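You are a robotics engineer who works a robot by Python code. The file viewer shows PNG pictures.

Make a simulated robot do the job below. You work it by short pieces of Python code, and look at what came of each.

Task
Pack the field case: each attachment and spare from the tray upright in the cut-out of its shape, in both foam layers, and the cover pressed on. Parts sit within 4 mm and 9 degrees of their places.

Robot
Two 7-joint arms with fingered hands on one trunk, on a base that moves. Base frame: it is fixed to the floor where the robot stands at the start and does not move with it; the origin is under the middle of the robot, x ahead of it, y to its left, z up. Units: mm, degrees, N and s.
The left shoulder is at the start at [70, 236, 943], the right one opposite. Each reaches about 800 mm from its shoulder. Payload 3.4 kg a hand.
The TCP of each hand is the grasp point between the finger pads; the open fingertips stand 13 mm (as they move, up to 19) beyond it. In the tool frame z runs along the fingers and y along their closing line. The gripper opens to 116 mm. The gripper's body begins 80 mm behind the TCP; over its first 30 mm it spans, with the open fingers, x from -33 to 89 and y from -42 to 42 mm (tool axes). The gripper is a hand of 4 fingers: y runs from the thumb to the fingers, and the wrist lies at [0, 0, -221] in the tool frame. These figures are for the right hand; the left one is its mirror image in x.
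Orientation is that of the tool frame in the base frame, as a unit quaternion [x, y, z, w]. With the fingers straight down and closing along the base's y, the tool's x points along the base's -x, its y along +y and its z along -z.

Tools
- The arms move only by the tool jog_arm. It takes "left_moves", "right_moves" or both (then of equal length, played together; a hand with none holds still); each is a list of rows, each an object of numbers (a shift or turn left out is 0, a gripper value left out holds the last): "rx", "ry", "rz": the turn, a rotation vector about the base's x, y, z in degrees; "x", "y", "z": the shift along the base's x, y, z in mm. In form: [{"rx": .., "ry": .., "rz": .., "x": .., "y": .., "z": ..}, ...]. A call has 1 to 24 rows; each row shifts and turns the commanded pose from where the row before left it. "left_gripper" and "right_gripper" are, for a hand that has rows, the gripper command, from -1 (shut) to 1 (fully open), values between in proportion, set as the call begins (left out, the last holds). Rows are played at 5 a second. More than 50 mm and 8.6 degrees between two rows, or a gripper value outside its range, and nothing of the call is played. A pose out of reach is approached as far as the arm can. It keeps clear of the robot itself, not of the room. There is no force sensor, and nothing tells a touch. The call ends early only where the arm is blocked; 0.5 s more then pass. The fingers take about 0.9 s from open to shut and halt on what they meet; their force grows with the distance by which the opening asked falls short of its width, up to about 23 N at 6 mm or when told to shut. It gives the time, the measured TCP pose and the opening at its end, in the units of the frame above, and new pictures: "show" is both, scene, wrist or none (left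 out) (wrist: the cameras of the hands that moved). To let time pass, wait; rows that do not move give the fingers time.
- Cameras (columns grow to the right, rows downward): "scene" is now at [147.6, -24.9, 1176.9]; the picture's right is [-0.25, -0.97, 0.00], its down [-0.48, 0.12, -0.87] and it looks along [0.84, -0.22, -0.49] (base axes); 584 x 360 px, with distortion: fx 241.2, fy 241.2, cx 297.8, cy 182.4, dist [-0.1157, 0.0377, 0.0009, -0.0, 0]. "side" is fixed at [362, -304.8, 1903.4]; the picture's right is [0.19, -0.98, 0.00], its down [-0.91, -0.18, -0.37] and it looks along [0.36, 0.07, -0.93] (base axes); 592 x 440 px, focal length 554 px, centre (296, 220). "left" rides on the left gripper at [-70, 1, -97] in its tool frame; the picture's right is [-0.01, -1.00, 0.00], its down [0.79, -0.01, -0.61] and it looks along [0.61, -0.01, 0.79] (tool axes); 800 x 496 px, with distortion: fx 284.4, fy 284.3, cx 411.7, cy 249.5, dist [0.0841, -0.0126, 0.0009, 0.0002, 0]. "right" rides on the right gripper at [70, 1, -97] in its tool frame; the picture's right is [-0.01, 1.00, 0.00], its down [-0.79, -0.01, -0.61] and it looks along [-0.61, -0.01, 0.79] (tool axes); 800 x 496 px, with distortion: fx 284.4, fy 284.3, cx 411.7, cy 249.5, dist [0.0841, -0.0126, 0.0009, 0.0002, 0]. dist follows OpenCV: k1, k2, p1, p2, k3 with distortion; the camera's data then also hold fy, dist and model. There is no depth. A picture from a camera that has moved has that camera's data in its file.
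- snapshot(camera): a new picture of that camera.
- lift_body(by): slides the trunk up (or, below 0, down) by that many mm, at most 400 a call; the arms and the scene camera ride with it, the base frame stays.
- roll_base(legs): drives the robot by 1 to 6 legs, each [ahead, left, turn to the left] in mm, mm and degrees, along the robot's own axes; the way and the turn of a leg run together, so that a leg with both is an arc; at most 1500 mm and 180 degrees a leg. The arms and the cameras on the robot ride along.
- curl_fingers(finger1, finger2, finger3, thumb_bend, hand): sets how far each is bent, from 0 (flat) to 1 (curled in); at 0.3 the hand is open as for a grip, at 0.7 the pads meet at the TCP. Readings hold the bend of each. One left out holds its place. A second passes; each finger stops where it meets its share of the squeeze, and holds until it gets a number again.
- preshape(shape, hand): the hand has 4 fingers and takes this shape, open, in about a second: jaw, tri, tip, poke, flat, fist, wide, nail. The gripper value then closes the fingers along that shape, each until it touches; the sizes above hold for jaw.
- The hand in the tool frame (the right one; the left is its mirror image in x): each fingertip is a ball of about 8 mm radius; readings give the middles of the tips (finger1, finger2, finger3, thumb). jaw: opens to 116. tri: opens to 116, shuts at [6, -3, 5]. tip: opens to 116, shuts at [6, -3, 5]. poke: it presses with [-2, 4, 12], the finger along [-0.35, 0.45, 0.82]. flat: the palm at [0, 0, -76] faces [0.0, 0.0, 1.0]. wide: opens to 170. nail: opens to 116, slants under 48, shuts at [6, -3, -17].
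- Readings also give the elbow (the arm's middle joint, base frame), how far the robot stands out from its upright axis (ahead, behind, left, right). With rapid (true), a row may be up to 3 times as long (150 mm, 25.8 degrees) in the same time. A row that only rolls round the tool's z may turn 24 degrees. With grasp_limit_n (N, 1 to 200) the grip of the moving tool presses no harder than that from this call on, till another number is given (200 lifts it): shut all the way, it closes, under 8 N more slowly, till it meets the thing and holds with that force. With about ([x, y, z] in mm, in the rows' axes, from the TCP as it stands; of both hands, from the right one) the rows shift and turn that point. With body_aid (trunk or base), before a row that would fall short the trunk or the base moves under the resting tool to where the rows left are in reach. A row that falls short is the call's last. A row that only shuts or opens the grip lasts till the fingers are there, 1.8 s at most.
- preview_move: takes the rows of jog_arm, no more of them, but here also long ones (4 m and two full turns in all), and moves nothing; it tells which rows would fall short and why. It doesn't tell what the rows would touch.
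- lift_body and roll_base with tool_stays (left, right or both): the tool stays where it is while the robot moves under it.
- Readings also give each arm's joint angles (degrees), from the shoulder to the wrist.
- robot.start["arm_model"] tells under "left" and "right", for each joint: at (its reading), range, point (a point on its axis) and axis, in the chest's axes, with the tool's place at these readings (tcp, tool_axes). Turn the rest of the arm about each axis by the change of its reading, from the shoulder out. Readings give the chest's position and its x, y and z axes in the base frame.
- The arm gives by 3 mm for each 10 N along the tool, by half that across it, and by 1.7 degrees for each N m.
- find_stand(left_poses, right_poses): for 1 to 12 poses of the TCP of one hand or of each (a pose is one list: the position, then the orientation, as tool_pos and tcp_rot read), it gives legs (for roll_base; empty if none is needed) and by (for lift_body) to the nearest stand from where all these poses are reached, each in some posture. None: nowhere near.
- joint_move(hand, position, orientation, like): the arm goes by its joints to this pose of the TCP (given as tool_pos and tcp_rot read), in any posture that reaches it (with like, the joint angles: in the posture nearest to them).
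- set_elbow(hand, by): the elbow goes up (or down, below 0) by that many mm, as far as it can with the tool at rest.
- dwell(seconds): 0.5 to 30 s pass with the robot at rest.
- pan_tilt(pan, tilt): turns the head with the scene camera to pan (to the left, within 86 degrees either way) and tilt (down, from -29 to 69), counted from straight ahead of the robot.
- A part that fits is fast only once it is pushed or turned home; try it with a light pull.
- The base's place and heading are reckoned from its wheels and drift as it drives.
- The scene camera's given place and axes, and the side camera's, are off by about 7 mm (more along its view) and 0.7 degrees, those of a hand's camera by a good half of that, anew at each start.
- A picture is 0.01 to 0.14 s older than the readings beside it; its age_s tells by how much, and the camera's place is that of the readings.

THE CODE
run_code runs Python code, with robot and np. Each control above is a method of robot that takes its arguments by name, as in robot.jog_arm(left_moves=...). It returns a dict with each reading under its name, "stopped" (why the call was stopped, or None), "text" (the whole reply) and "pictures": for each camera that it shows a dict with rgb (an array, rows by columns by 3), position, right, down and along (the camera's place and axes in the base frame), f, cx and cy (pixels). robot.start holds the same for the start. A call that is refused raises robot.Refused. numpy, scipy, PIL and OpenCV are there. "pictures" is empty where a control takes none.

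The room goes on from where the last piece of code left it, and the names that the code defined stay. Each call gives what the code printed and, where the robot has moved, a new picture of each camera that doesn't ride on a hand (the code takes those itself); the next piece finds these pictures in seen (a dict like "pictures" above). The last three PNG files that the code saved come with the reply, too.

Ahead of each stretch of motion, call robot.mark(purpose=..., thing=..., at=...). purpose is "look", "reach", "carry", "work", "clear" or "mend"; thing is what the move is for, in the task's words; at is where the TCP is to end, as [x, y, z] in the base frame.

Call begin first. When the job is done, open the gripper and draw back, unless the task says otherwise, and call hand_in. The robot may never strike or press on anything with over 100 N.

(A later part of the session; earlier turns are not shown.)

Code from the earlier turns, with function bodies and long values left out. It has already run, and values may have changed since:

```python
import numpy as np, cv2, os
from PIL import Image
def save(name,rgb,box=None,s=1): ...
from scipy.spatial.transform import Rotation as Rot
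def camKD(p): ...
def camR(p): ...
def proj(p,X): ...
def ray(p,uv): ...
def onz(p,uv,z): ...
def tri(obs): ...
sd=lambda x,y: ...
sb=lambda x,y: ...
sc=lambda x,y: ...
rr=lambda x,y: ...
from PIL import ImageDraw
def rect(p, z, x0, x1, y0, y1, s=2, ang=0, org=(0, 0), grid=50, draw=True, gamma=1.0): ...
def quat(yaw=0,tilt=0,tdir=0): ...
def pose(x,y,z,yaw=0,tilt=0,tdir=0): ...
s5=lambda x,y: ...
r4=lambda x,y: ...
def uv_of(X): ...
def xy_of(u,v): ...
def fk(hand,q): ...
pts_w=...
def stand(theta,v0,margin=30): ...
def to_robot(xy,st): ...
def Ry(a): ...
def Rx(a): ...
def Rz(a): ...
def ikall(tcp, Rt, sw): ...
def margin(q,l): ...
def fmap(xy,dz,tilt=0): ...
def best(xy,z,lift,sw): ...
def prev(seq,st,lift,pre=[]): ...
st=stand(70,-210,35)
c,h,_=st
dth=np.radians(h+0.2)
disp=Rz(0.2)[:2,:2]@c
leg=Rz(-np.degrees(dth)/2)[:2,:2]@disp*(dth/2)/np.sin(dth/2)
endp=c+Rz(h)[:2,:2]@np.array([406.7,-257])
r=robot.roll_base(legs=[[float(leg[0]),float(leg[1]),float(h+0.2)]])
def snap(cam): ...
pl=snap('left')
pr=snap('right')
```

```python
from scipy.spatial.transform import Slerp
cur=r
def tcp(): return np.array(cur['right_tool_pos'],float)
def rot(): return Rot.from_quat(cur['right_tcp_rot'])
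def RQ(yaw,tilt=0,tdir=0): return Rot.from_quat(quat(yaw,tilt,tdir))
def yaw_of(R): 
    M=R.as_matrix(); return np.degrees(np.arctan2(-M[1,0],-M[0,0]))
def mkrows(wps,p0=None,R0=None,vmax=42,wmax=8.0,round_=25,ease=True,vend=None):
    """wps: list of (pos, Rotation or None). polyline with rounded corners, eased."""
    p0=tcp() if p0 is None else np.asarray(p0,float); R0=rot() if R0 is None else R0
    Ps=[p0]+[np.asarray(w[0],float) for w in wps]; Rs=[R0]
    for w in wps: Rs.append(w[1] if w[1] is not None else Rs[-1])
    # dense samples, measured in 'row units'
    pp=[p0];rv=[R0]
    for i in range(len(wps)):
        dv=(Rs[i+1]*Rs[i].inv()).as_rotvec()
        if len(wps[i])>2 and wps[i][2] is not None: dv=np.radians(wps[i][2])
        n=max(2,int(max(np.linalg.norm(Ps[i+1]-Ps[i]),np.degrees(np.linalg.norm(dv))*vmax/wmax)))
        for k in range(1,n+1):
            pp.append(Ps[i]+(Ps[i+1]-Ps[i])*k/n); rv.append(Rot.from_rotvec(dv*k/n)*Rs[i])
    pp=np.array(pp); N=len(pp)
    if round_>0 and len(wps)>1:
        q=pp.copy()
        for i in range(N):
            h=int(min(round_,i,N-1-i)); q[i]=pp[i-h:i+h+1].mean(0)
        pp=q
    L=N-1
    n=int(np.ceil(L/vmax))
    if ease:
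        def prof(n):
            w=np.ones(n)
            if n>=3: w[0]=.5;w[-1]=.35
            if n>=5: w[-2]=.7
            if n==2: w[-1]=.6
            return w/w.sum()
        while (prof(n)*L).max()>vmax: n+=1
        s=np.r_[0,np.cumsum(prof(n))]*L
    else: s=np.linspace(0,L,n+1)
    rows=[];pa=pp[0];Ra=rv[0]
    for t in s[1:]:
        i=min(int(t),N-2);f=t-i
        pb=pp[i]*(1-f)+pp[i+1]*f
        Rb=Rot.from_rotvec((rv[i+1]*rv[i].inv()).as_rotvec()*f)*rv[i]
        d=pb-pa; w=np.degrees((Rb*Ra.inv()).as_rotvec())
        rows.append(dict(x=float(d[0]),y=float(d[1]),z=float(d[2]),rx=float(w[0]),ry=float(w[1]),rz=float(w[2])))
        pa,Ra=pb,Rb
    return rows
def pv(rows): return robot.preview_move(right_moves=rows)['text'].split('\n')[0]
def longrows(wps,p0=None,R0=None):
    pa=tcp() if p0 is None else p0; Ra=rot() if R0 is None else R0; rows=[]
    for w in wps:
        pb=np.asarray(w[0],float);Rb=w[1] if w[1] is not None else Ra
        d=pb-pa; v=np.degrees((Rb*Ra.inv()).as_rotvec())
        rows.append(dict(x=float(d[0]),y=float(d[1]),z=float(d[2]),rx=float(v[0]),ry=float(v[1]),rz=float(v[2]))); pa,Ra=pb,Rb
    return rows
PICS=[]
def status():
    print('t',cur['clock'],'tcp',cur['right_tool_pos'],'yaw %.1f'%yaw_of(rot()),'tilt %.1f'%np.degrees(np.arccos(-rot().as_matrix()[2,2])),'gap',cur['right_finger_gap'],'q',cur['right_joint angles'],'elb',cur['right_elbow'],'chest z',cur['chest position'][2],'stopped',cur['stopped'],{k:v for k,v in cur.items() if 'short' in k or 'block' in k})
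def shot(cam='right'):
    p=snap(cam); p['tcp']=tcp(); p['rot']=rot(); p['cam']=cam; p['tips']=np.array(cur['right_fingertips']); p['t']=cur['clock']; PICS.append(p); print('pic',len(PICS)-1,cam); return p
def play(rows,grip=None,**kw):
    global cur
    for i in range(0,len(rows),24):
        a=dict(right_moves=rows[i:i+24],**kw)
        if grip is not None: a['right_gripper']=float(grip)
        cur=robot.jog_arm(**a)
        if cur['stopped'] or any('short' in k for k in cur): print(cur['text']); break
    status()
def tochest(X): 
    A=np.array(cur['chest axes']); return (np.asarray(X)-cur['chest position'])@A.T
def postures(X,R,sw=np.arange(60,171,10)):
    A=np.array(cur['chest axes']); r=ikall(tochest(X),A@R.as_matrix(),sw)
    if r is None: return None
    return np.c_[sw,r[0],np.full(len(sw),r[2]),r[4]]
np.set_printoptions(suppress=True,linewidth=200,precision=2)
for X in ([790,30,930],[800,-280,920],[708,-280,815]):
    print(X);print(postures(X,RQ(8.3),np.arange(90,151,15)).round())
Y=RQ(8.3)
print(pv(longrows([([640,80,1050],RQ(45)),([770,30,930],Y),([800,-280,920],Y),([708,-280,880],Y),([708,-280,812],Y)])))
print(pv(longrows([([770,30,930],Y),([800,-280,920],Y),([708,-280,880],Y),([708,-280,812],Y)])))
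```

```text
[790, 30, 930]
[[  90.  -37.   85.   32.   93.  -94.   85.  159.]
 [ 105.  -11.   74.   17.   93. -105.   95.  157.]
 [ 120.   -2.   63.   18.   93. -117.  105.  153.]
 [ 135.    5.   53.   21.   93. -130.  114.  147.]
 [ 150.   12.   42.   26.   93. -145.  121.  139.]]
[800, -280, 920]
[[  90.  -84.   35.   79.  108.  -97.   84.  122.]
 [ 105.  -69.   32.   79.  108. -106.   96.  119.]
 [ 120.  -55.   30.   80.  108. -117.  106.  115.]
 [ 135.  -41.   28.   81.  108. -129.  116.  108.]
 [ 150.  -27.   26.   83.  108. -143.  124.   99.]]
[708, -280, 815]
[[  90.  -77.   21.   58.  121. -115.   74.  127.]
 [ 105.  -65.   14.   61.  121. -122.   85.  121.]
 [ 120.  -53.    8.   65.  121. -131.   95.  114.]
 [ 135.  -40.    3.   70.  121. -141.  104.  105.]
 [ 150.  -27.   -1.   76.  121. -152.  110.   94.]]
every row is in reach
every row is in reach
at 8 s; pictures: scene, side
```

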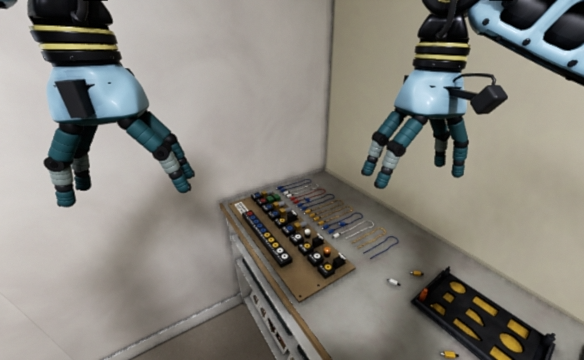

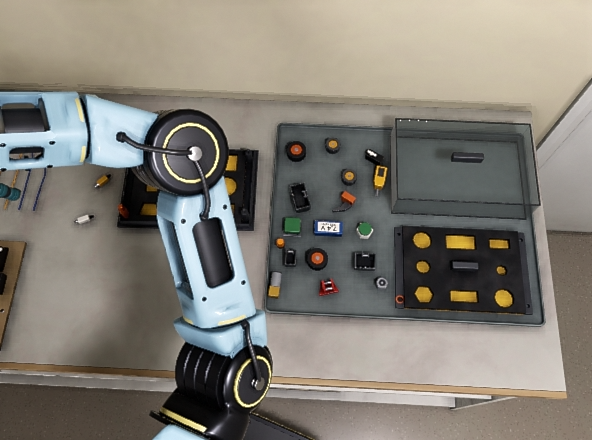

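```python
X1=np.array([805,45,950.]);R1=RQ(98.3)
ps=postures(X1,R1,np.array([110.]));print(ps)
qg=ps[0,1:];q0=np.array(cur['right_joint angles'])
A=np.array(cur['chest axes']);C=np.array(cur['chest position'])
for f in np.linspace(0,1,9):
    t,Rt,pts,_=fk('right',q0+(qg-q0)*f); print(f,(C+t@A).round(),(C+pts[3]@A).round(),(A.T@Rt)[:,2].round(2))
```

```text
[[ 110.      6.24   73.11    5.08   86.74 -107.7    99.96   64.02]]
0.0 [ 519.  111. 1291.] [ 629. -133. 1366.] [-0. -0. -1.]
0.125 [ 520.  143. 1246.] [ 647. -104. 1322.] [-0.1 -0.  -1. ]
0.25 [ 532.  166. 1200.] [ 661.  -90. 1272.] [-0.2   0.01 -0.98]
0.375 [ 556.  180. 1151.] [ 672.  -93. 1224.] [-0.28  0.03 -0.96]
0.5 [ 591.  181. 1100.] [ 679. -110. 1182.] [-0.32  0.07 -0.95]
0.625 [ 638.  167. 1048.] [ 684. -137. 1149.] [-0.31  0.09 -0.95]
0.75 [ 691.  137. 1003.] [ 686. -170. 1129.] [-0.25  0.1  -0.96]
0.875 [749.  95. 968.] [ 687. -204. 1123.] [-0.14  0.07 -0.99]
1.0 [805.  45. 951.] [ 688. -233. 1128.] [ 0.  0. -1.]
at 8 s; pictures: none, as the robot has not moved
```

```python
robot.mark(purpose='reach',thing='big wheel on the tray, passing over the field case',at=[708.,-280.,815.])
cur=robot.pan_tilt(pan=-80,tilt=50)
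ph=cur['pictures']['scene']; ph['cam']='scene'; PH0=ph
PL0=pl; PR0=pr
cur=robot.joint_move(hand='right',position=[float(a) for a in X1],orientation=[float(a) for a in R1.as_quat()],like=[float(a) for a in qg]); status()
p=shot(); save('a.png',p['rgb'],None,2); save('b.png',ph['rgb'],None,2.5)
```

```text
t 14.0 tcp [805.6, 45.7, 950.6] yaw 98.2 tilt 0.1 gap 115.7 q [3.7, 75.1, 5.5, 87.5, -105.4, 98.1, 64.9] elb [690.6, -239.0, 1137.8] chest z 1202.8 stopped None {}
pic 0 right
at 14 s; pictures: scene, side, a.png, b.png
```

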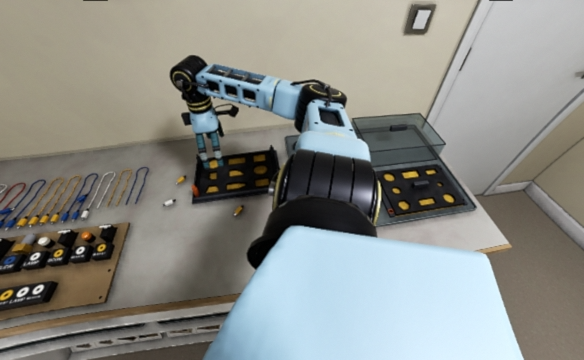

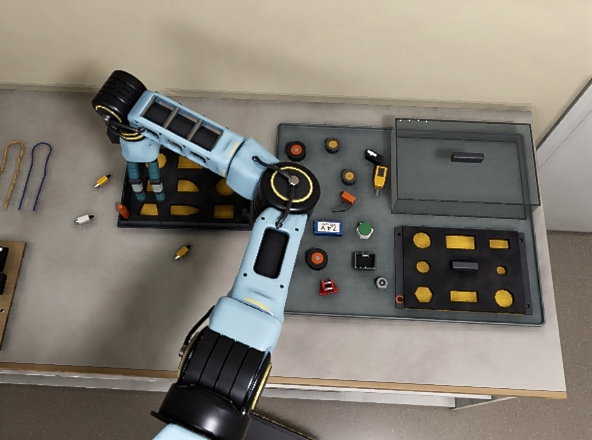

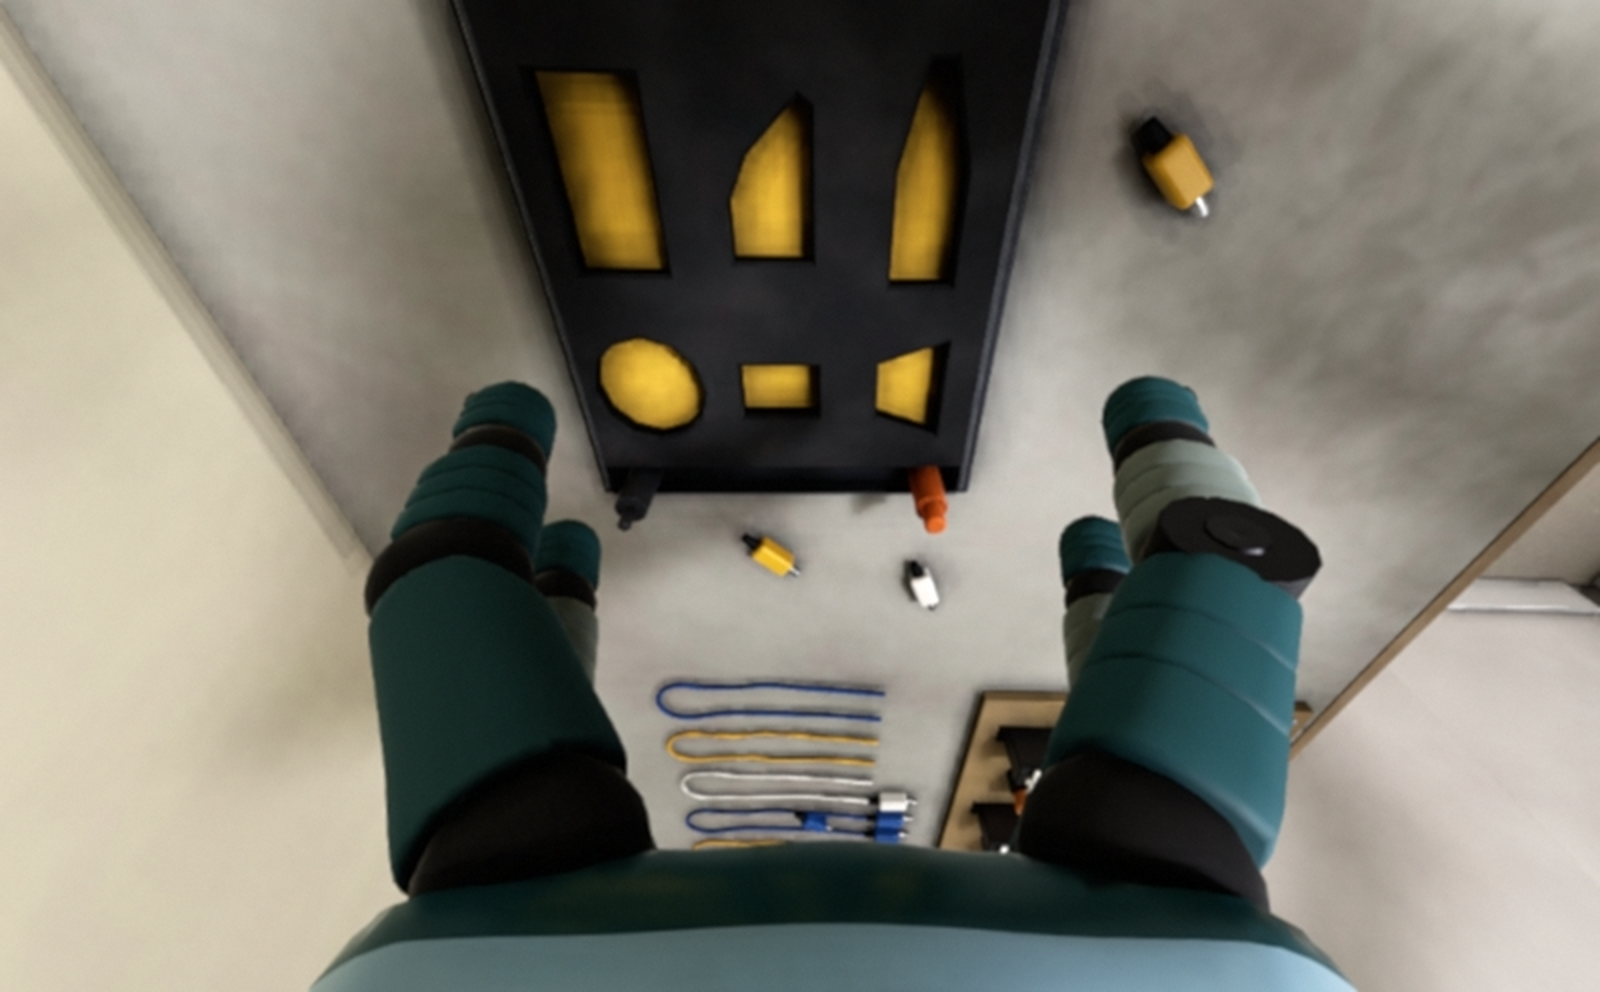

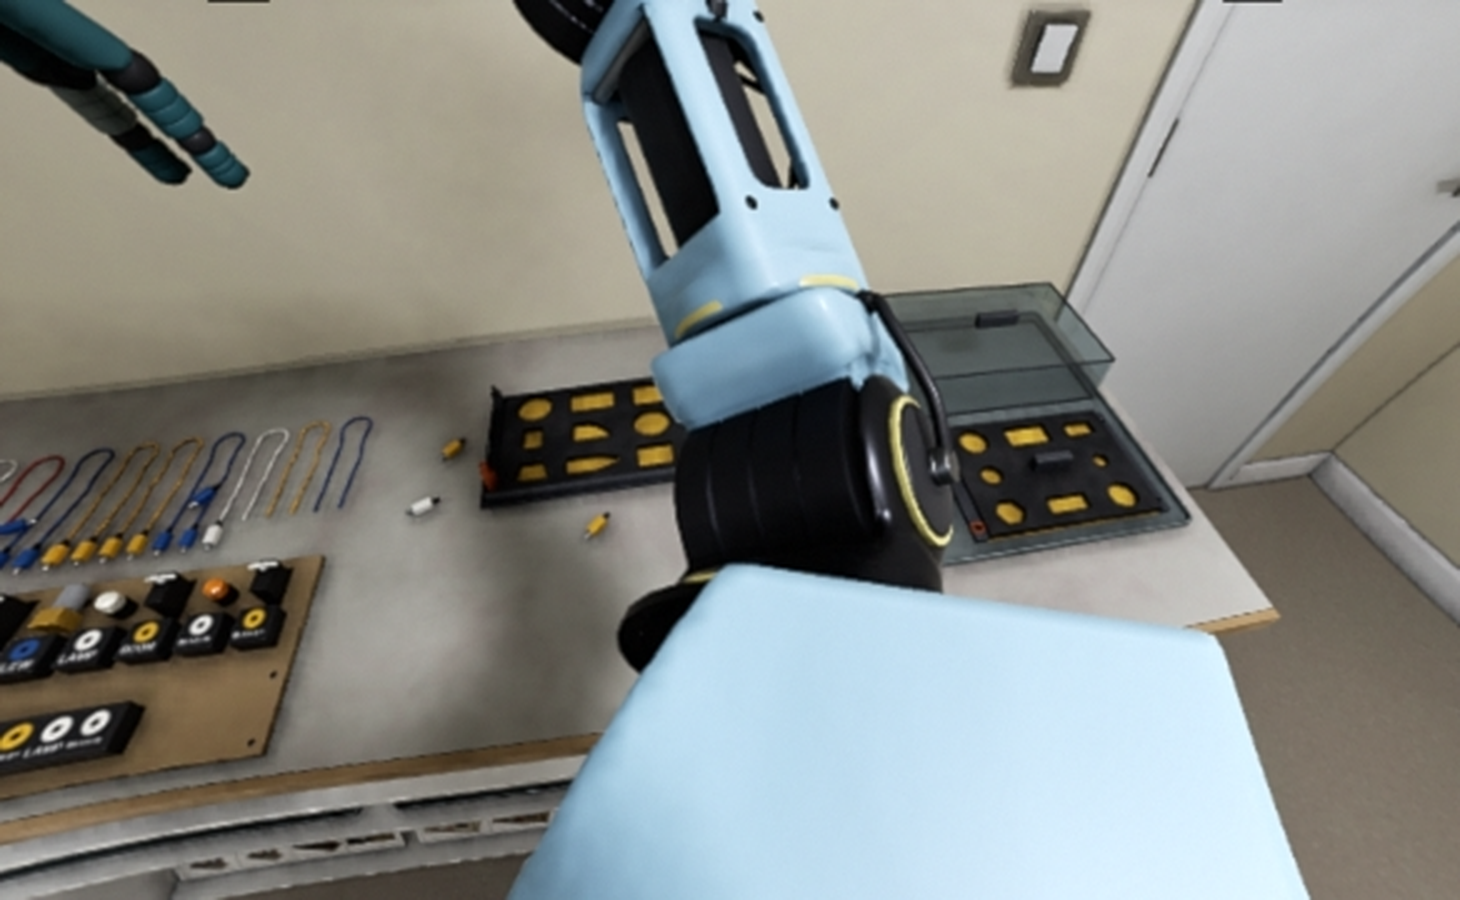

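```python
robot.mark(purpose='reach',thing='wide bucket on the tray, with pictures on the way in',at=[722.,-376.,815.])
wp=[([825,-70,935],R1),([860,-235,930],R1),([850,-385,925],R1)]
print(pv(longrows(wp+[([722,-376,870],R1),([722,-376,812],R1)])))
for w,n in zip(wp,'abc'):
    play(mkrows([w])); p=shot(); save(n+'.png',p['rgb'],None,2)
```

```text
every row is in reach
t 15.4 tcp [824.9, -71.4, 935.7] yaw 98.2 tilt 0.1 gap 115.7 q [-35.2, 59.6, 51.7, 97.3, -113.3, 104.1, 51.8] elb [650.5, -316.9, 1095.6] chest z 1202.4 stopped None {}
pic 1 right
t 17.8 tcp [859.6, -235.9, 931.0] yaw 98.8 tilt 0.2 gap 115.7 q [-51.0, 44.5, 75.8, 93.8, -116.8, 105.1, 26.4] elb [601.8, -385.0, 1084.4] chest z 1199.8 stopped None {}
pic 2 right
t 19.2 tcp [849.6, -384.7, 924.2] yaw 98.3 tilt 0.2 gap 115.7 q [-60.2, 33.1, 88.4, 85.8, -116.4, 102.2, 5.0] elb [548.7, -429.6, 1094.6] chest z 1202.0 stopped None {}
pic 3 right
at 19 s; pictures: scene, side, a.png, b.png, c.png
```

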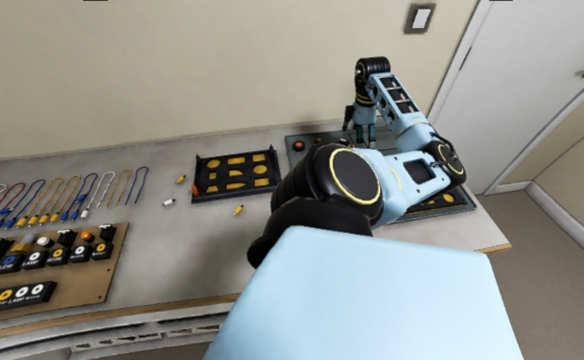

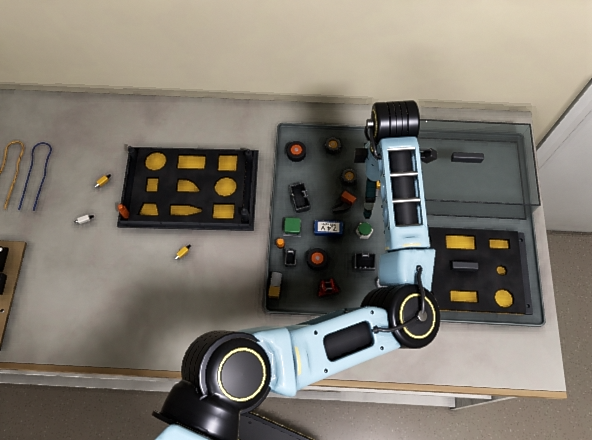

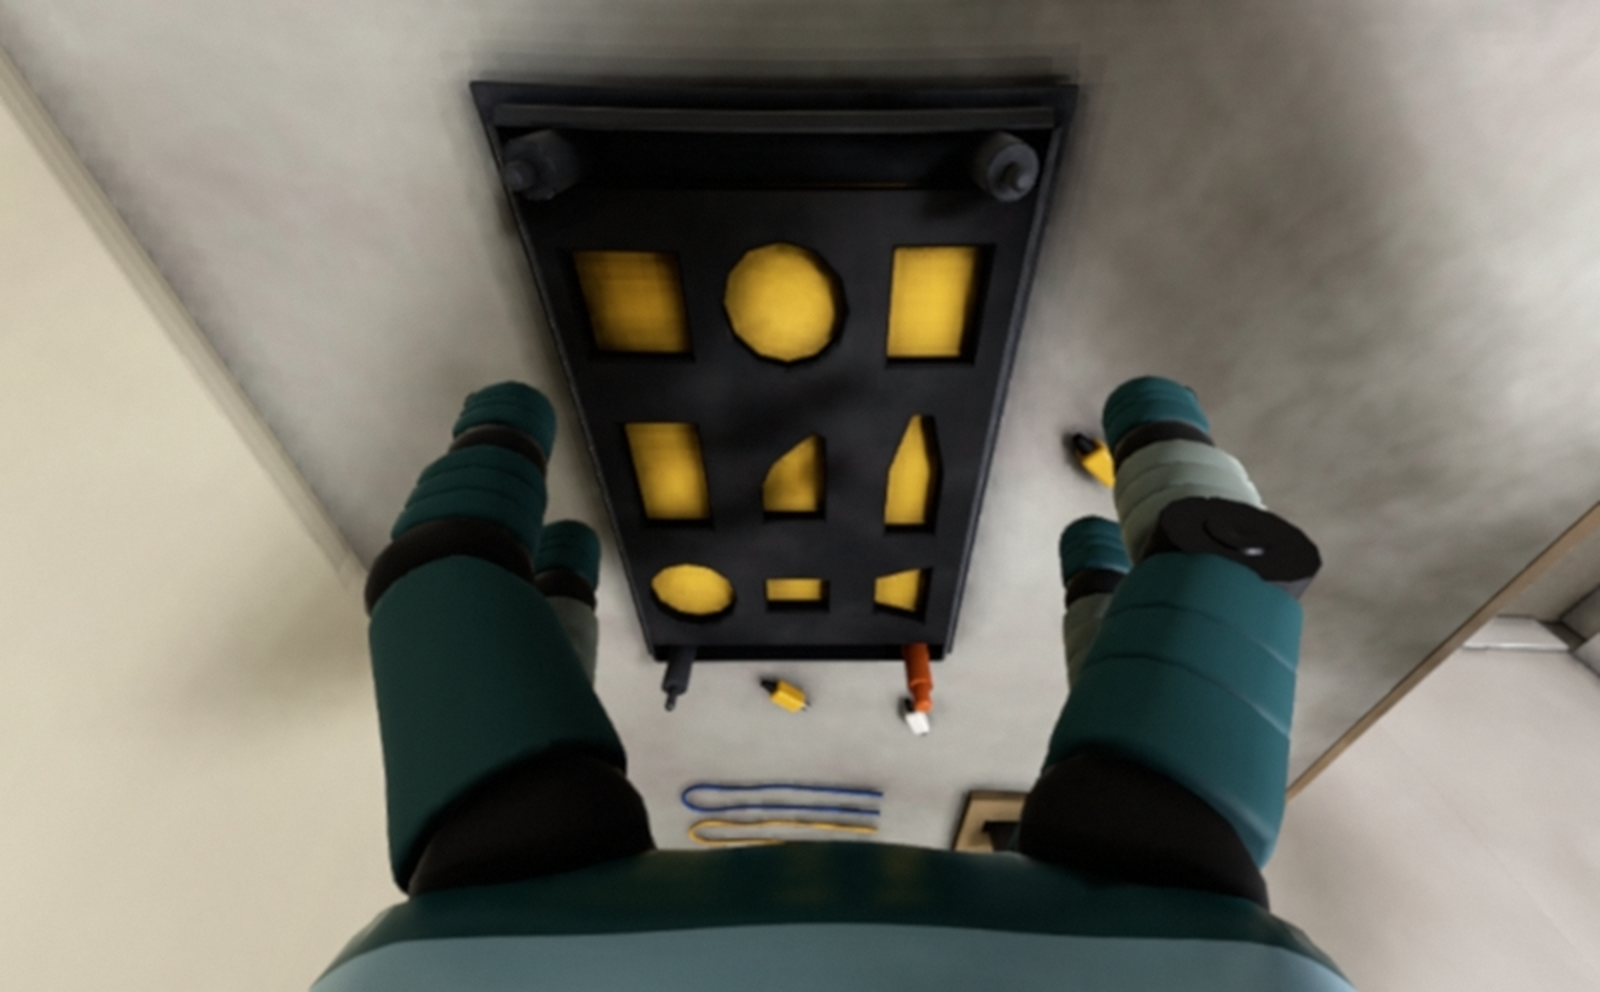

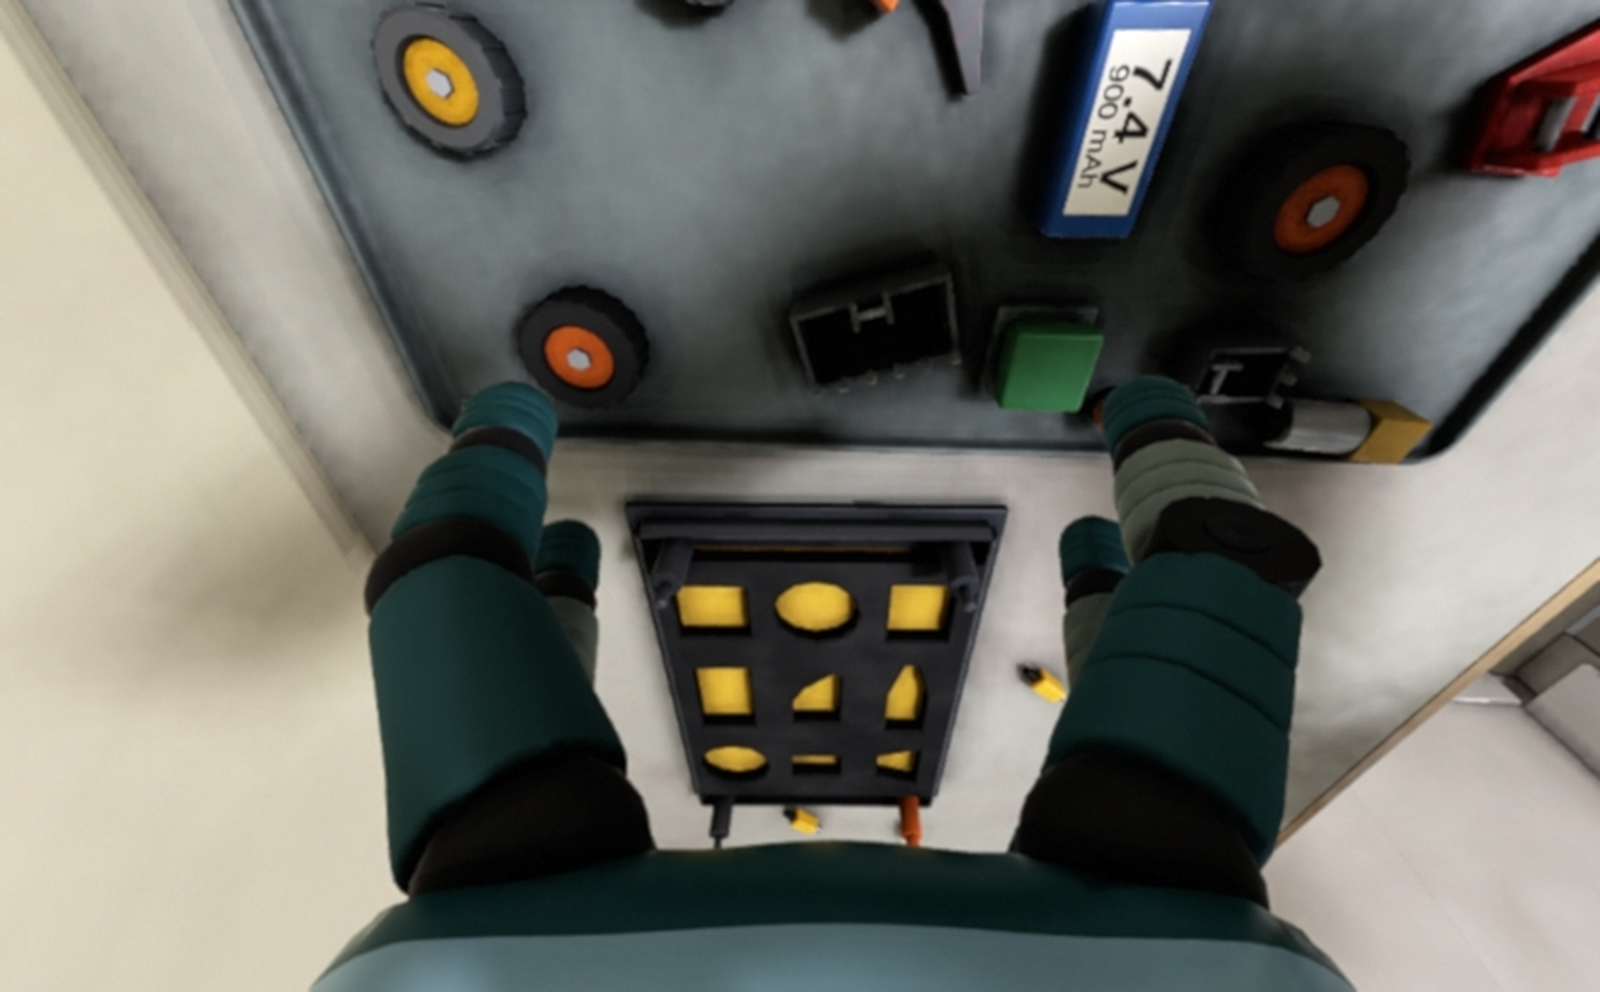

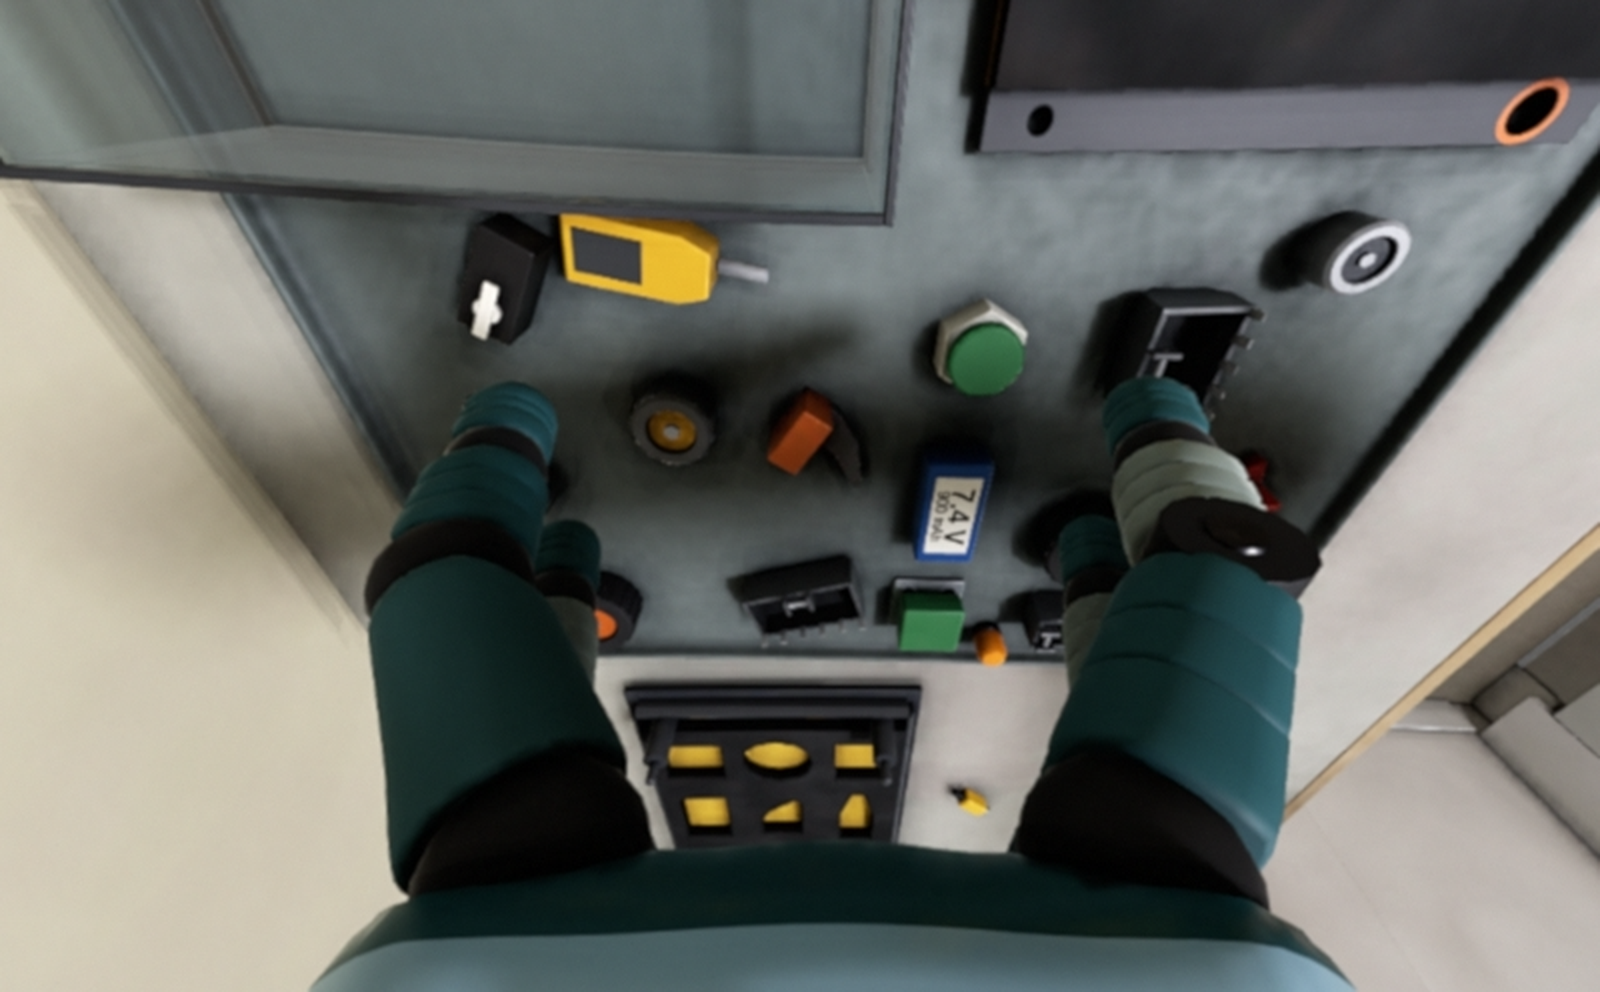

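```python
def gam(im,g): return (255*(im/255.)**g).astype(np.uint8)
def crop(p,box,s,g=1.0,grid=10):
    im=Image.fromarray(gam(p['rgb'],g)).crop(box); im=im.resize((int(im.width*s),int(im.height*s)),Image.BICUBIC)
    if grid:
        d=ImageDraw.Draw(im,'RGBA')
        for x in range(int(np.ceil(box[0]/grid)*grid),box[2],grid):
            X=(x+.5-box[0])*s; d.line([(X,0),(X,8)],fill=(255,255,0,255)); 
            if x%(2*grid)==0:d.text((X+2,8),str(x),fill=(255,255,0,255))
        for y in range(int(np.ceil(box[1]/grid)*grid),box[3],grid):
            Yy=(y+.5-box[1])*s; d.line([(0,Yy),(8,Yy)],fill=(255,255,0,255)); 
            if y%(2*grid)==0:d.text((10,Yy-5),str(y),fill=(255,255,0,255))
    return np.array(im)
save('a.png',crop(PICS[1],(225,25,555,375),4,.5))
save('b.png',crop(PICS[0],(215,0,545,285),4,.5))
save('c.png',crop(PICS[2],(300,240,520,430),6,.5))
```

```text
at 19 s; pictures: a.png, b.png, c.png
```

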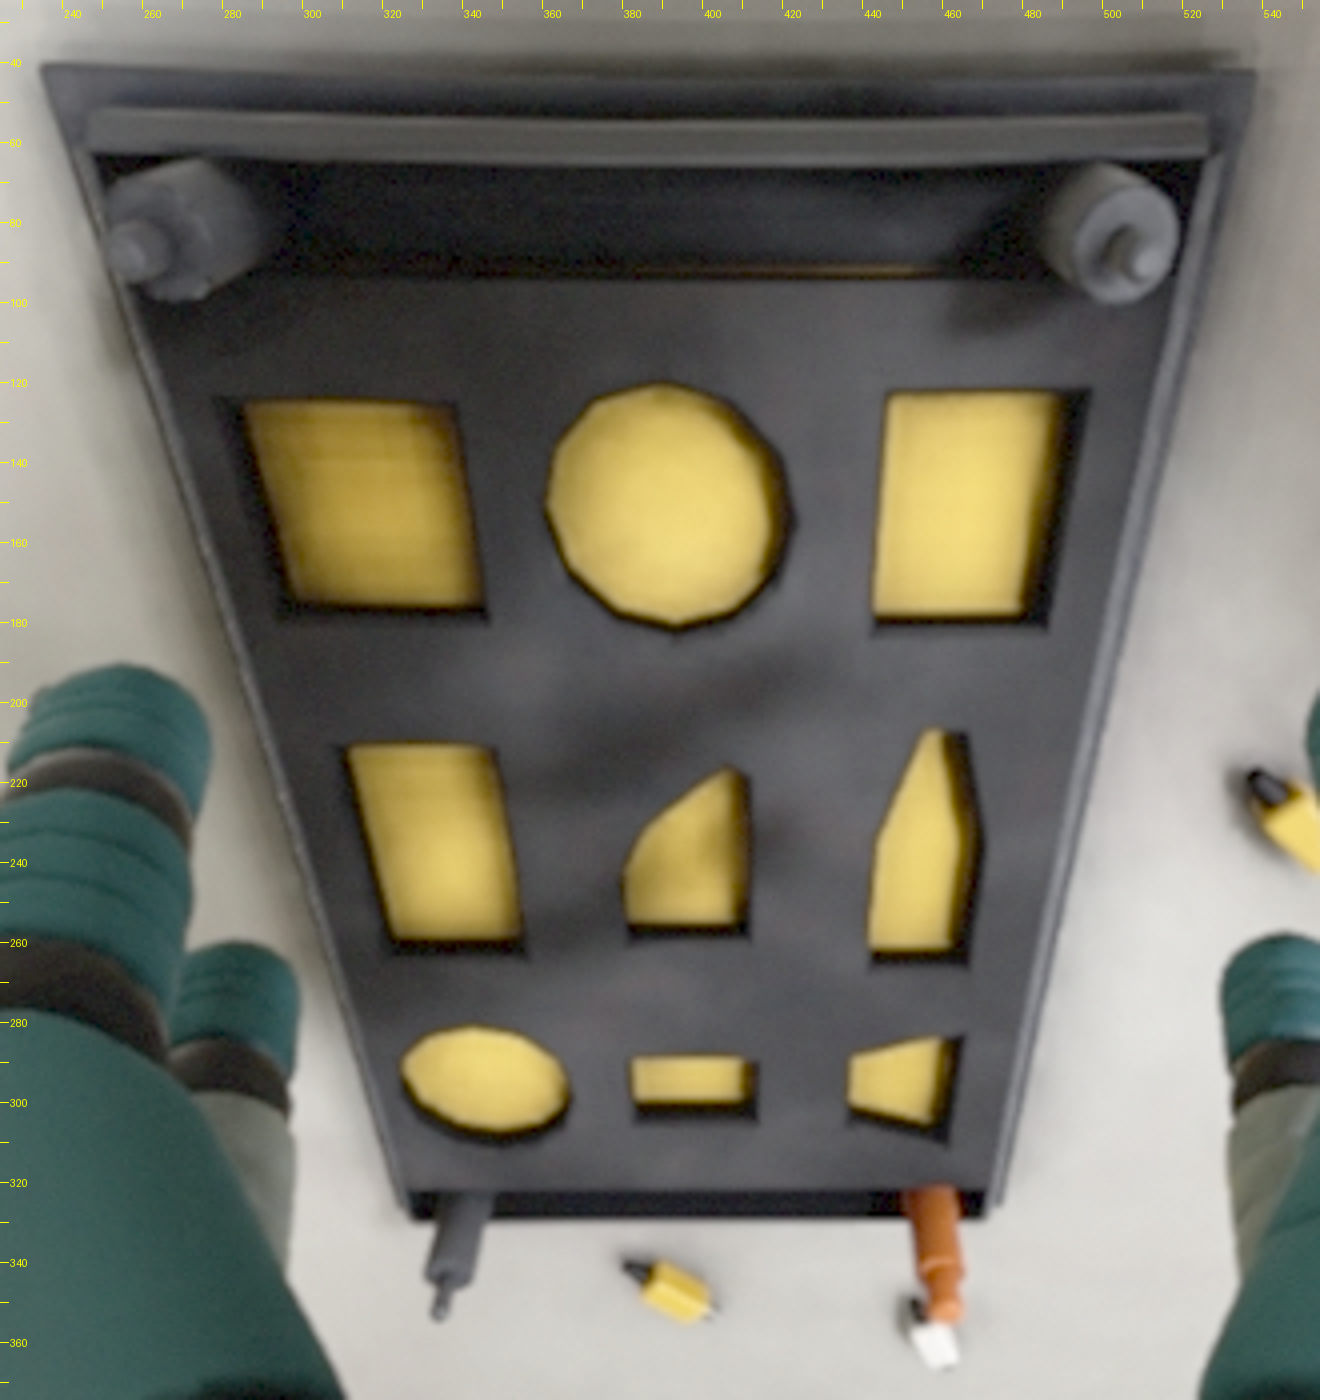

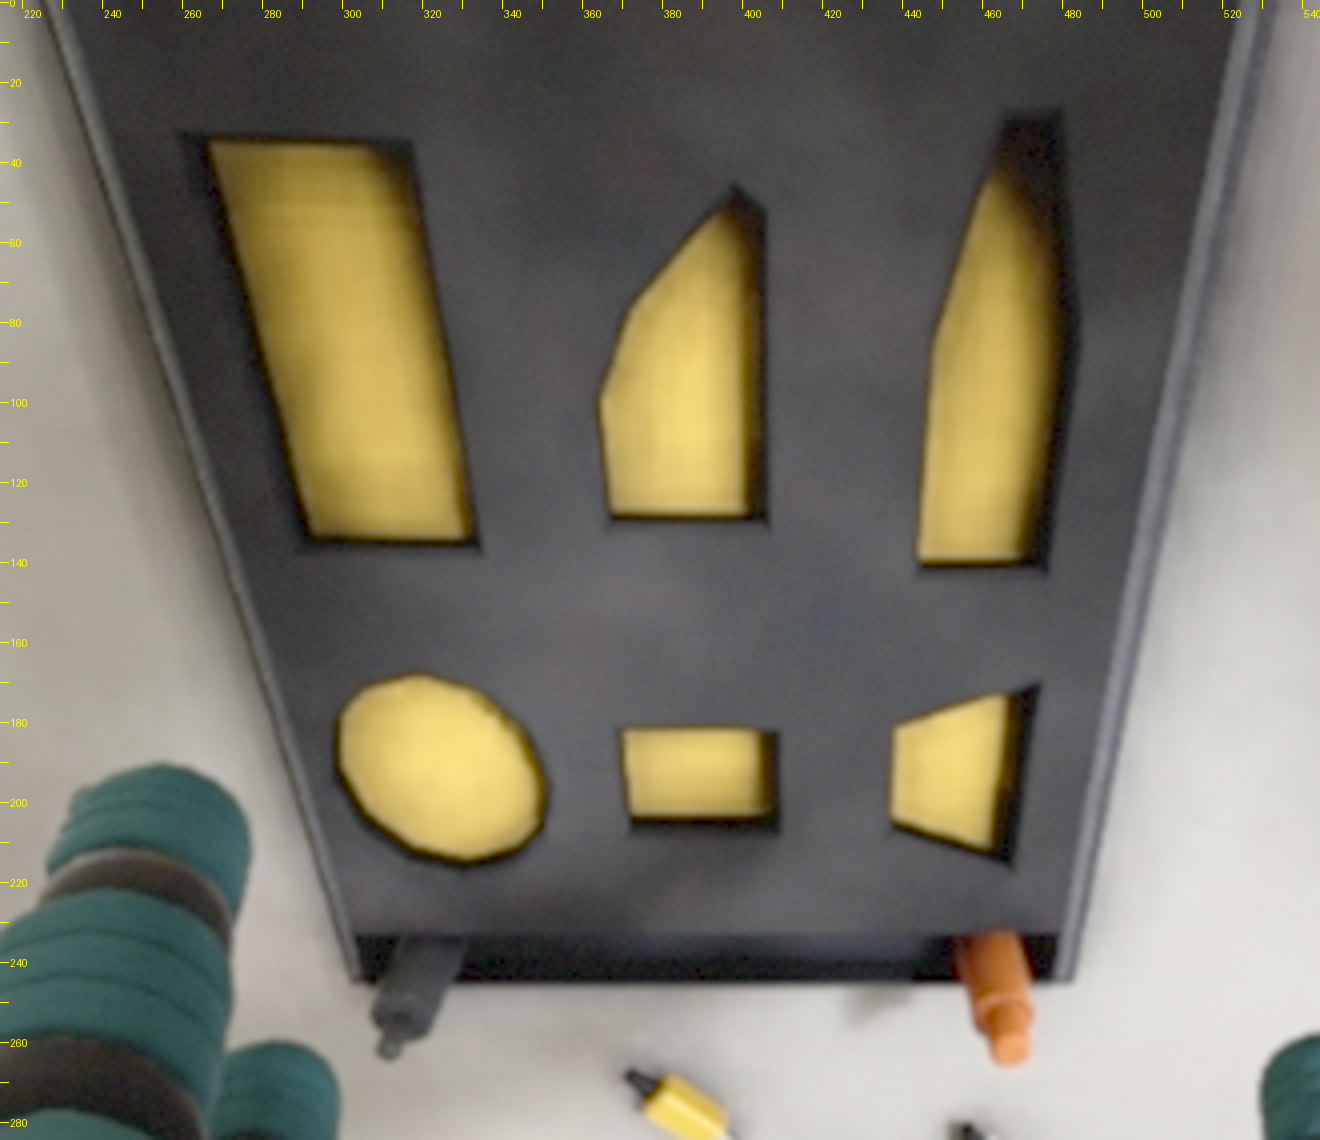

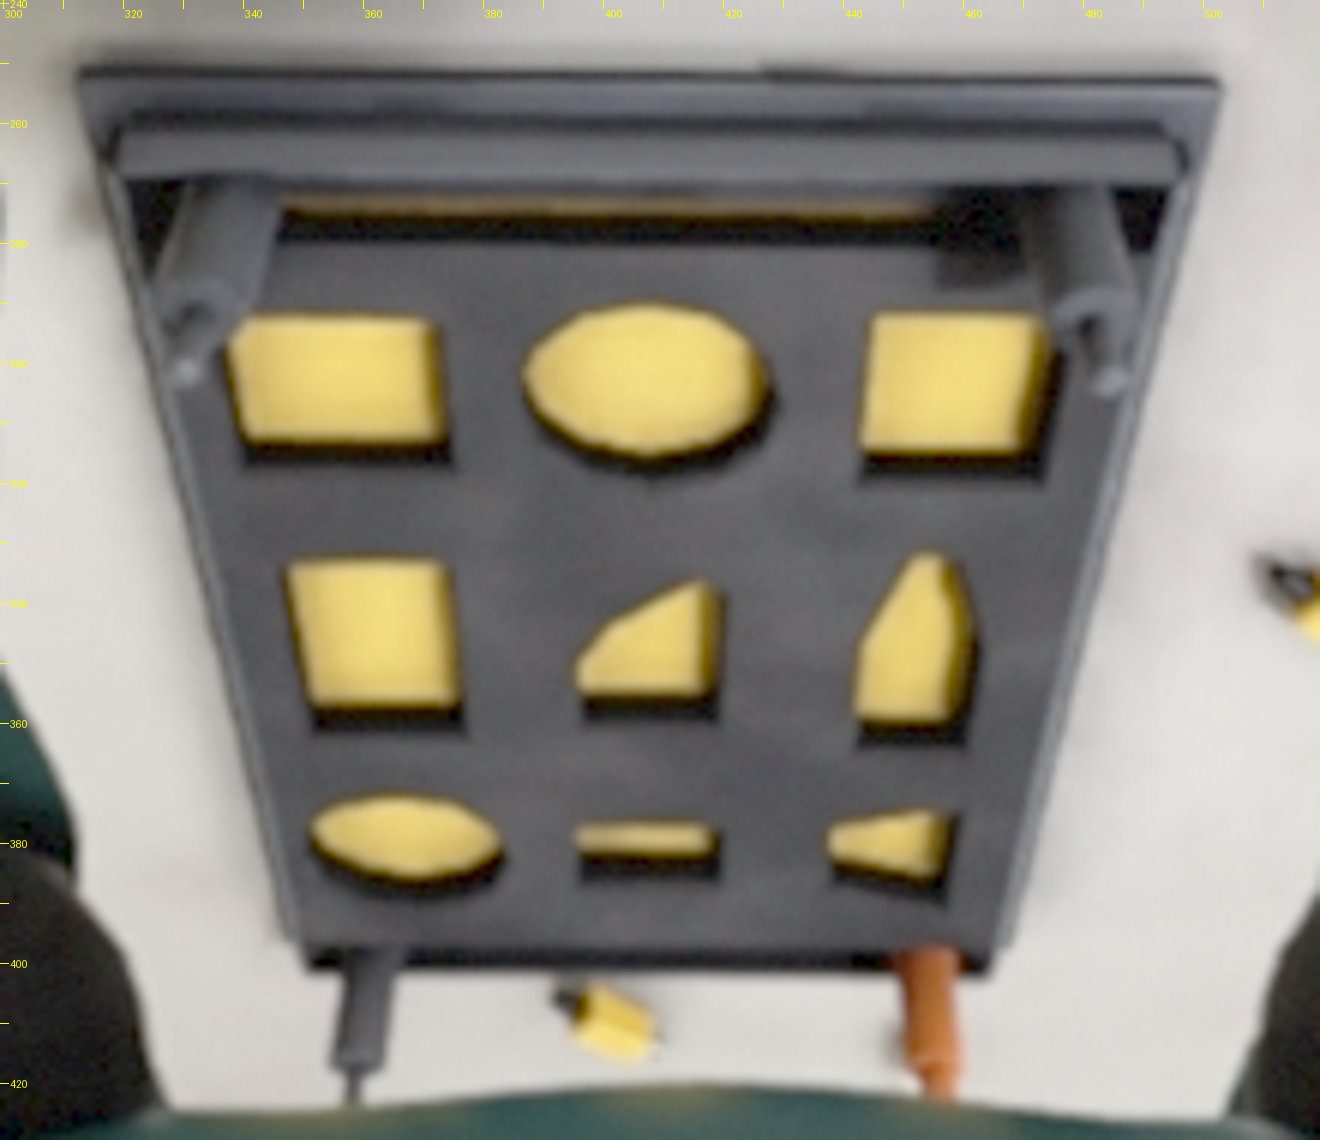

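```python
save('a.png',crop(PICS[3],(220,90,520,345),5,.55))
save('b.png',crop(PICS[3],(440,20,800,345),4,.55))
save('c.png',crop(PICS[2],(380,0,800,245),4,.55))
```

```text
at 19 s; pictures: a.png, b.png, c.png
```

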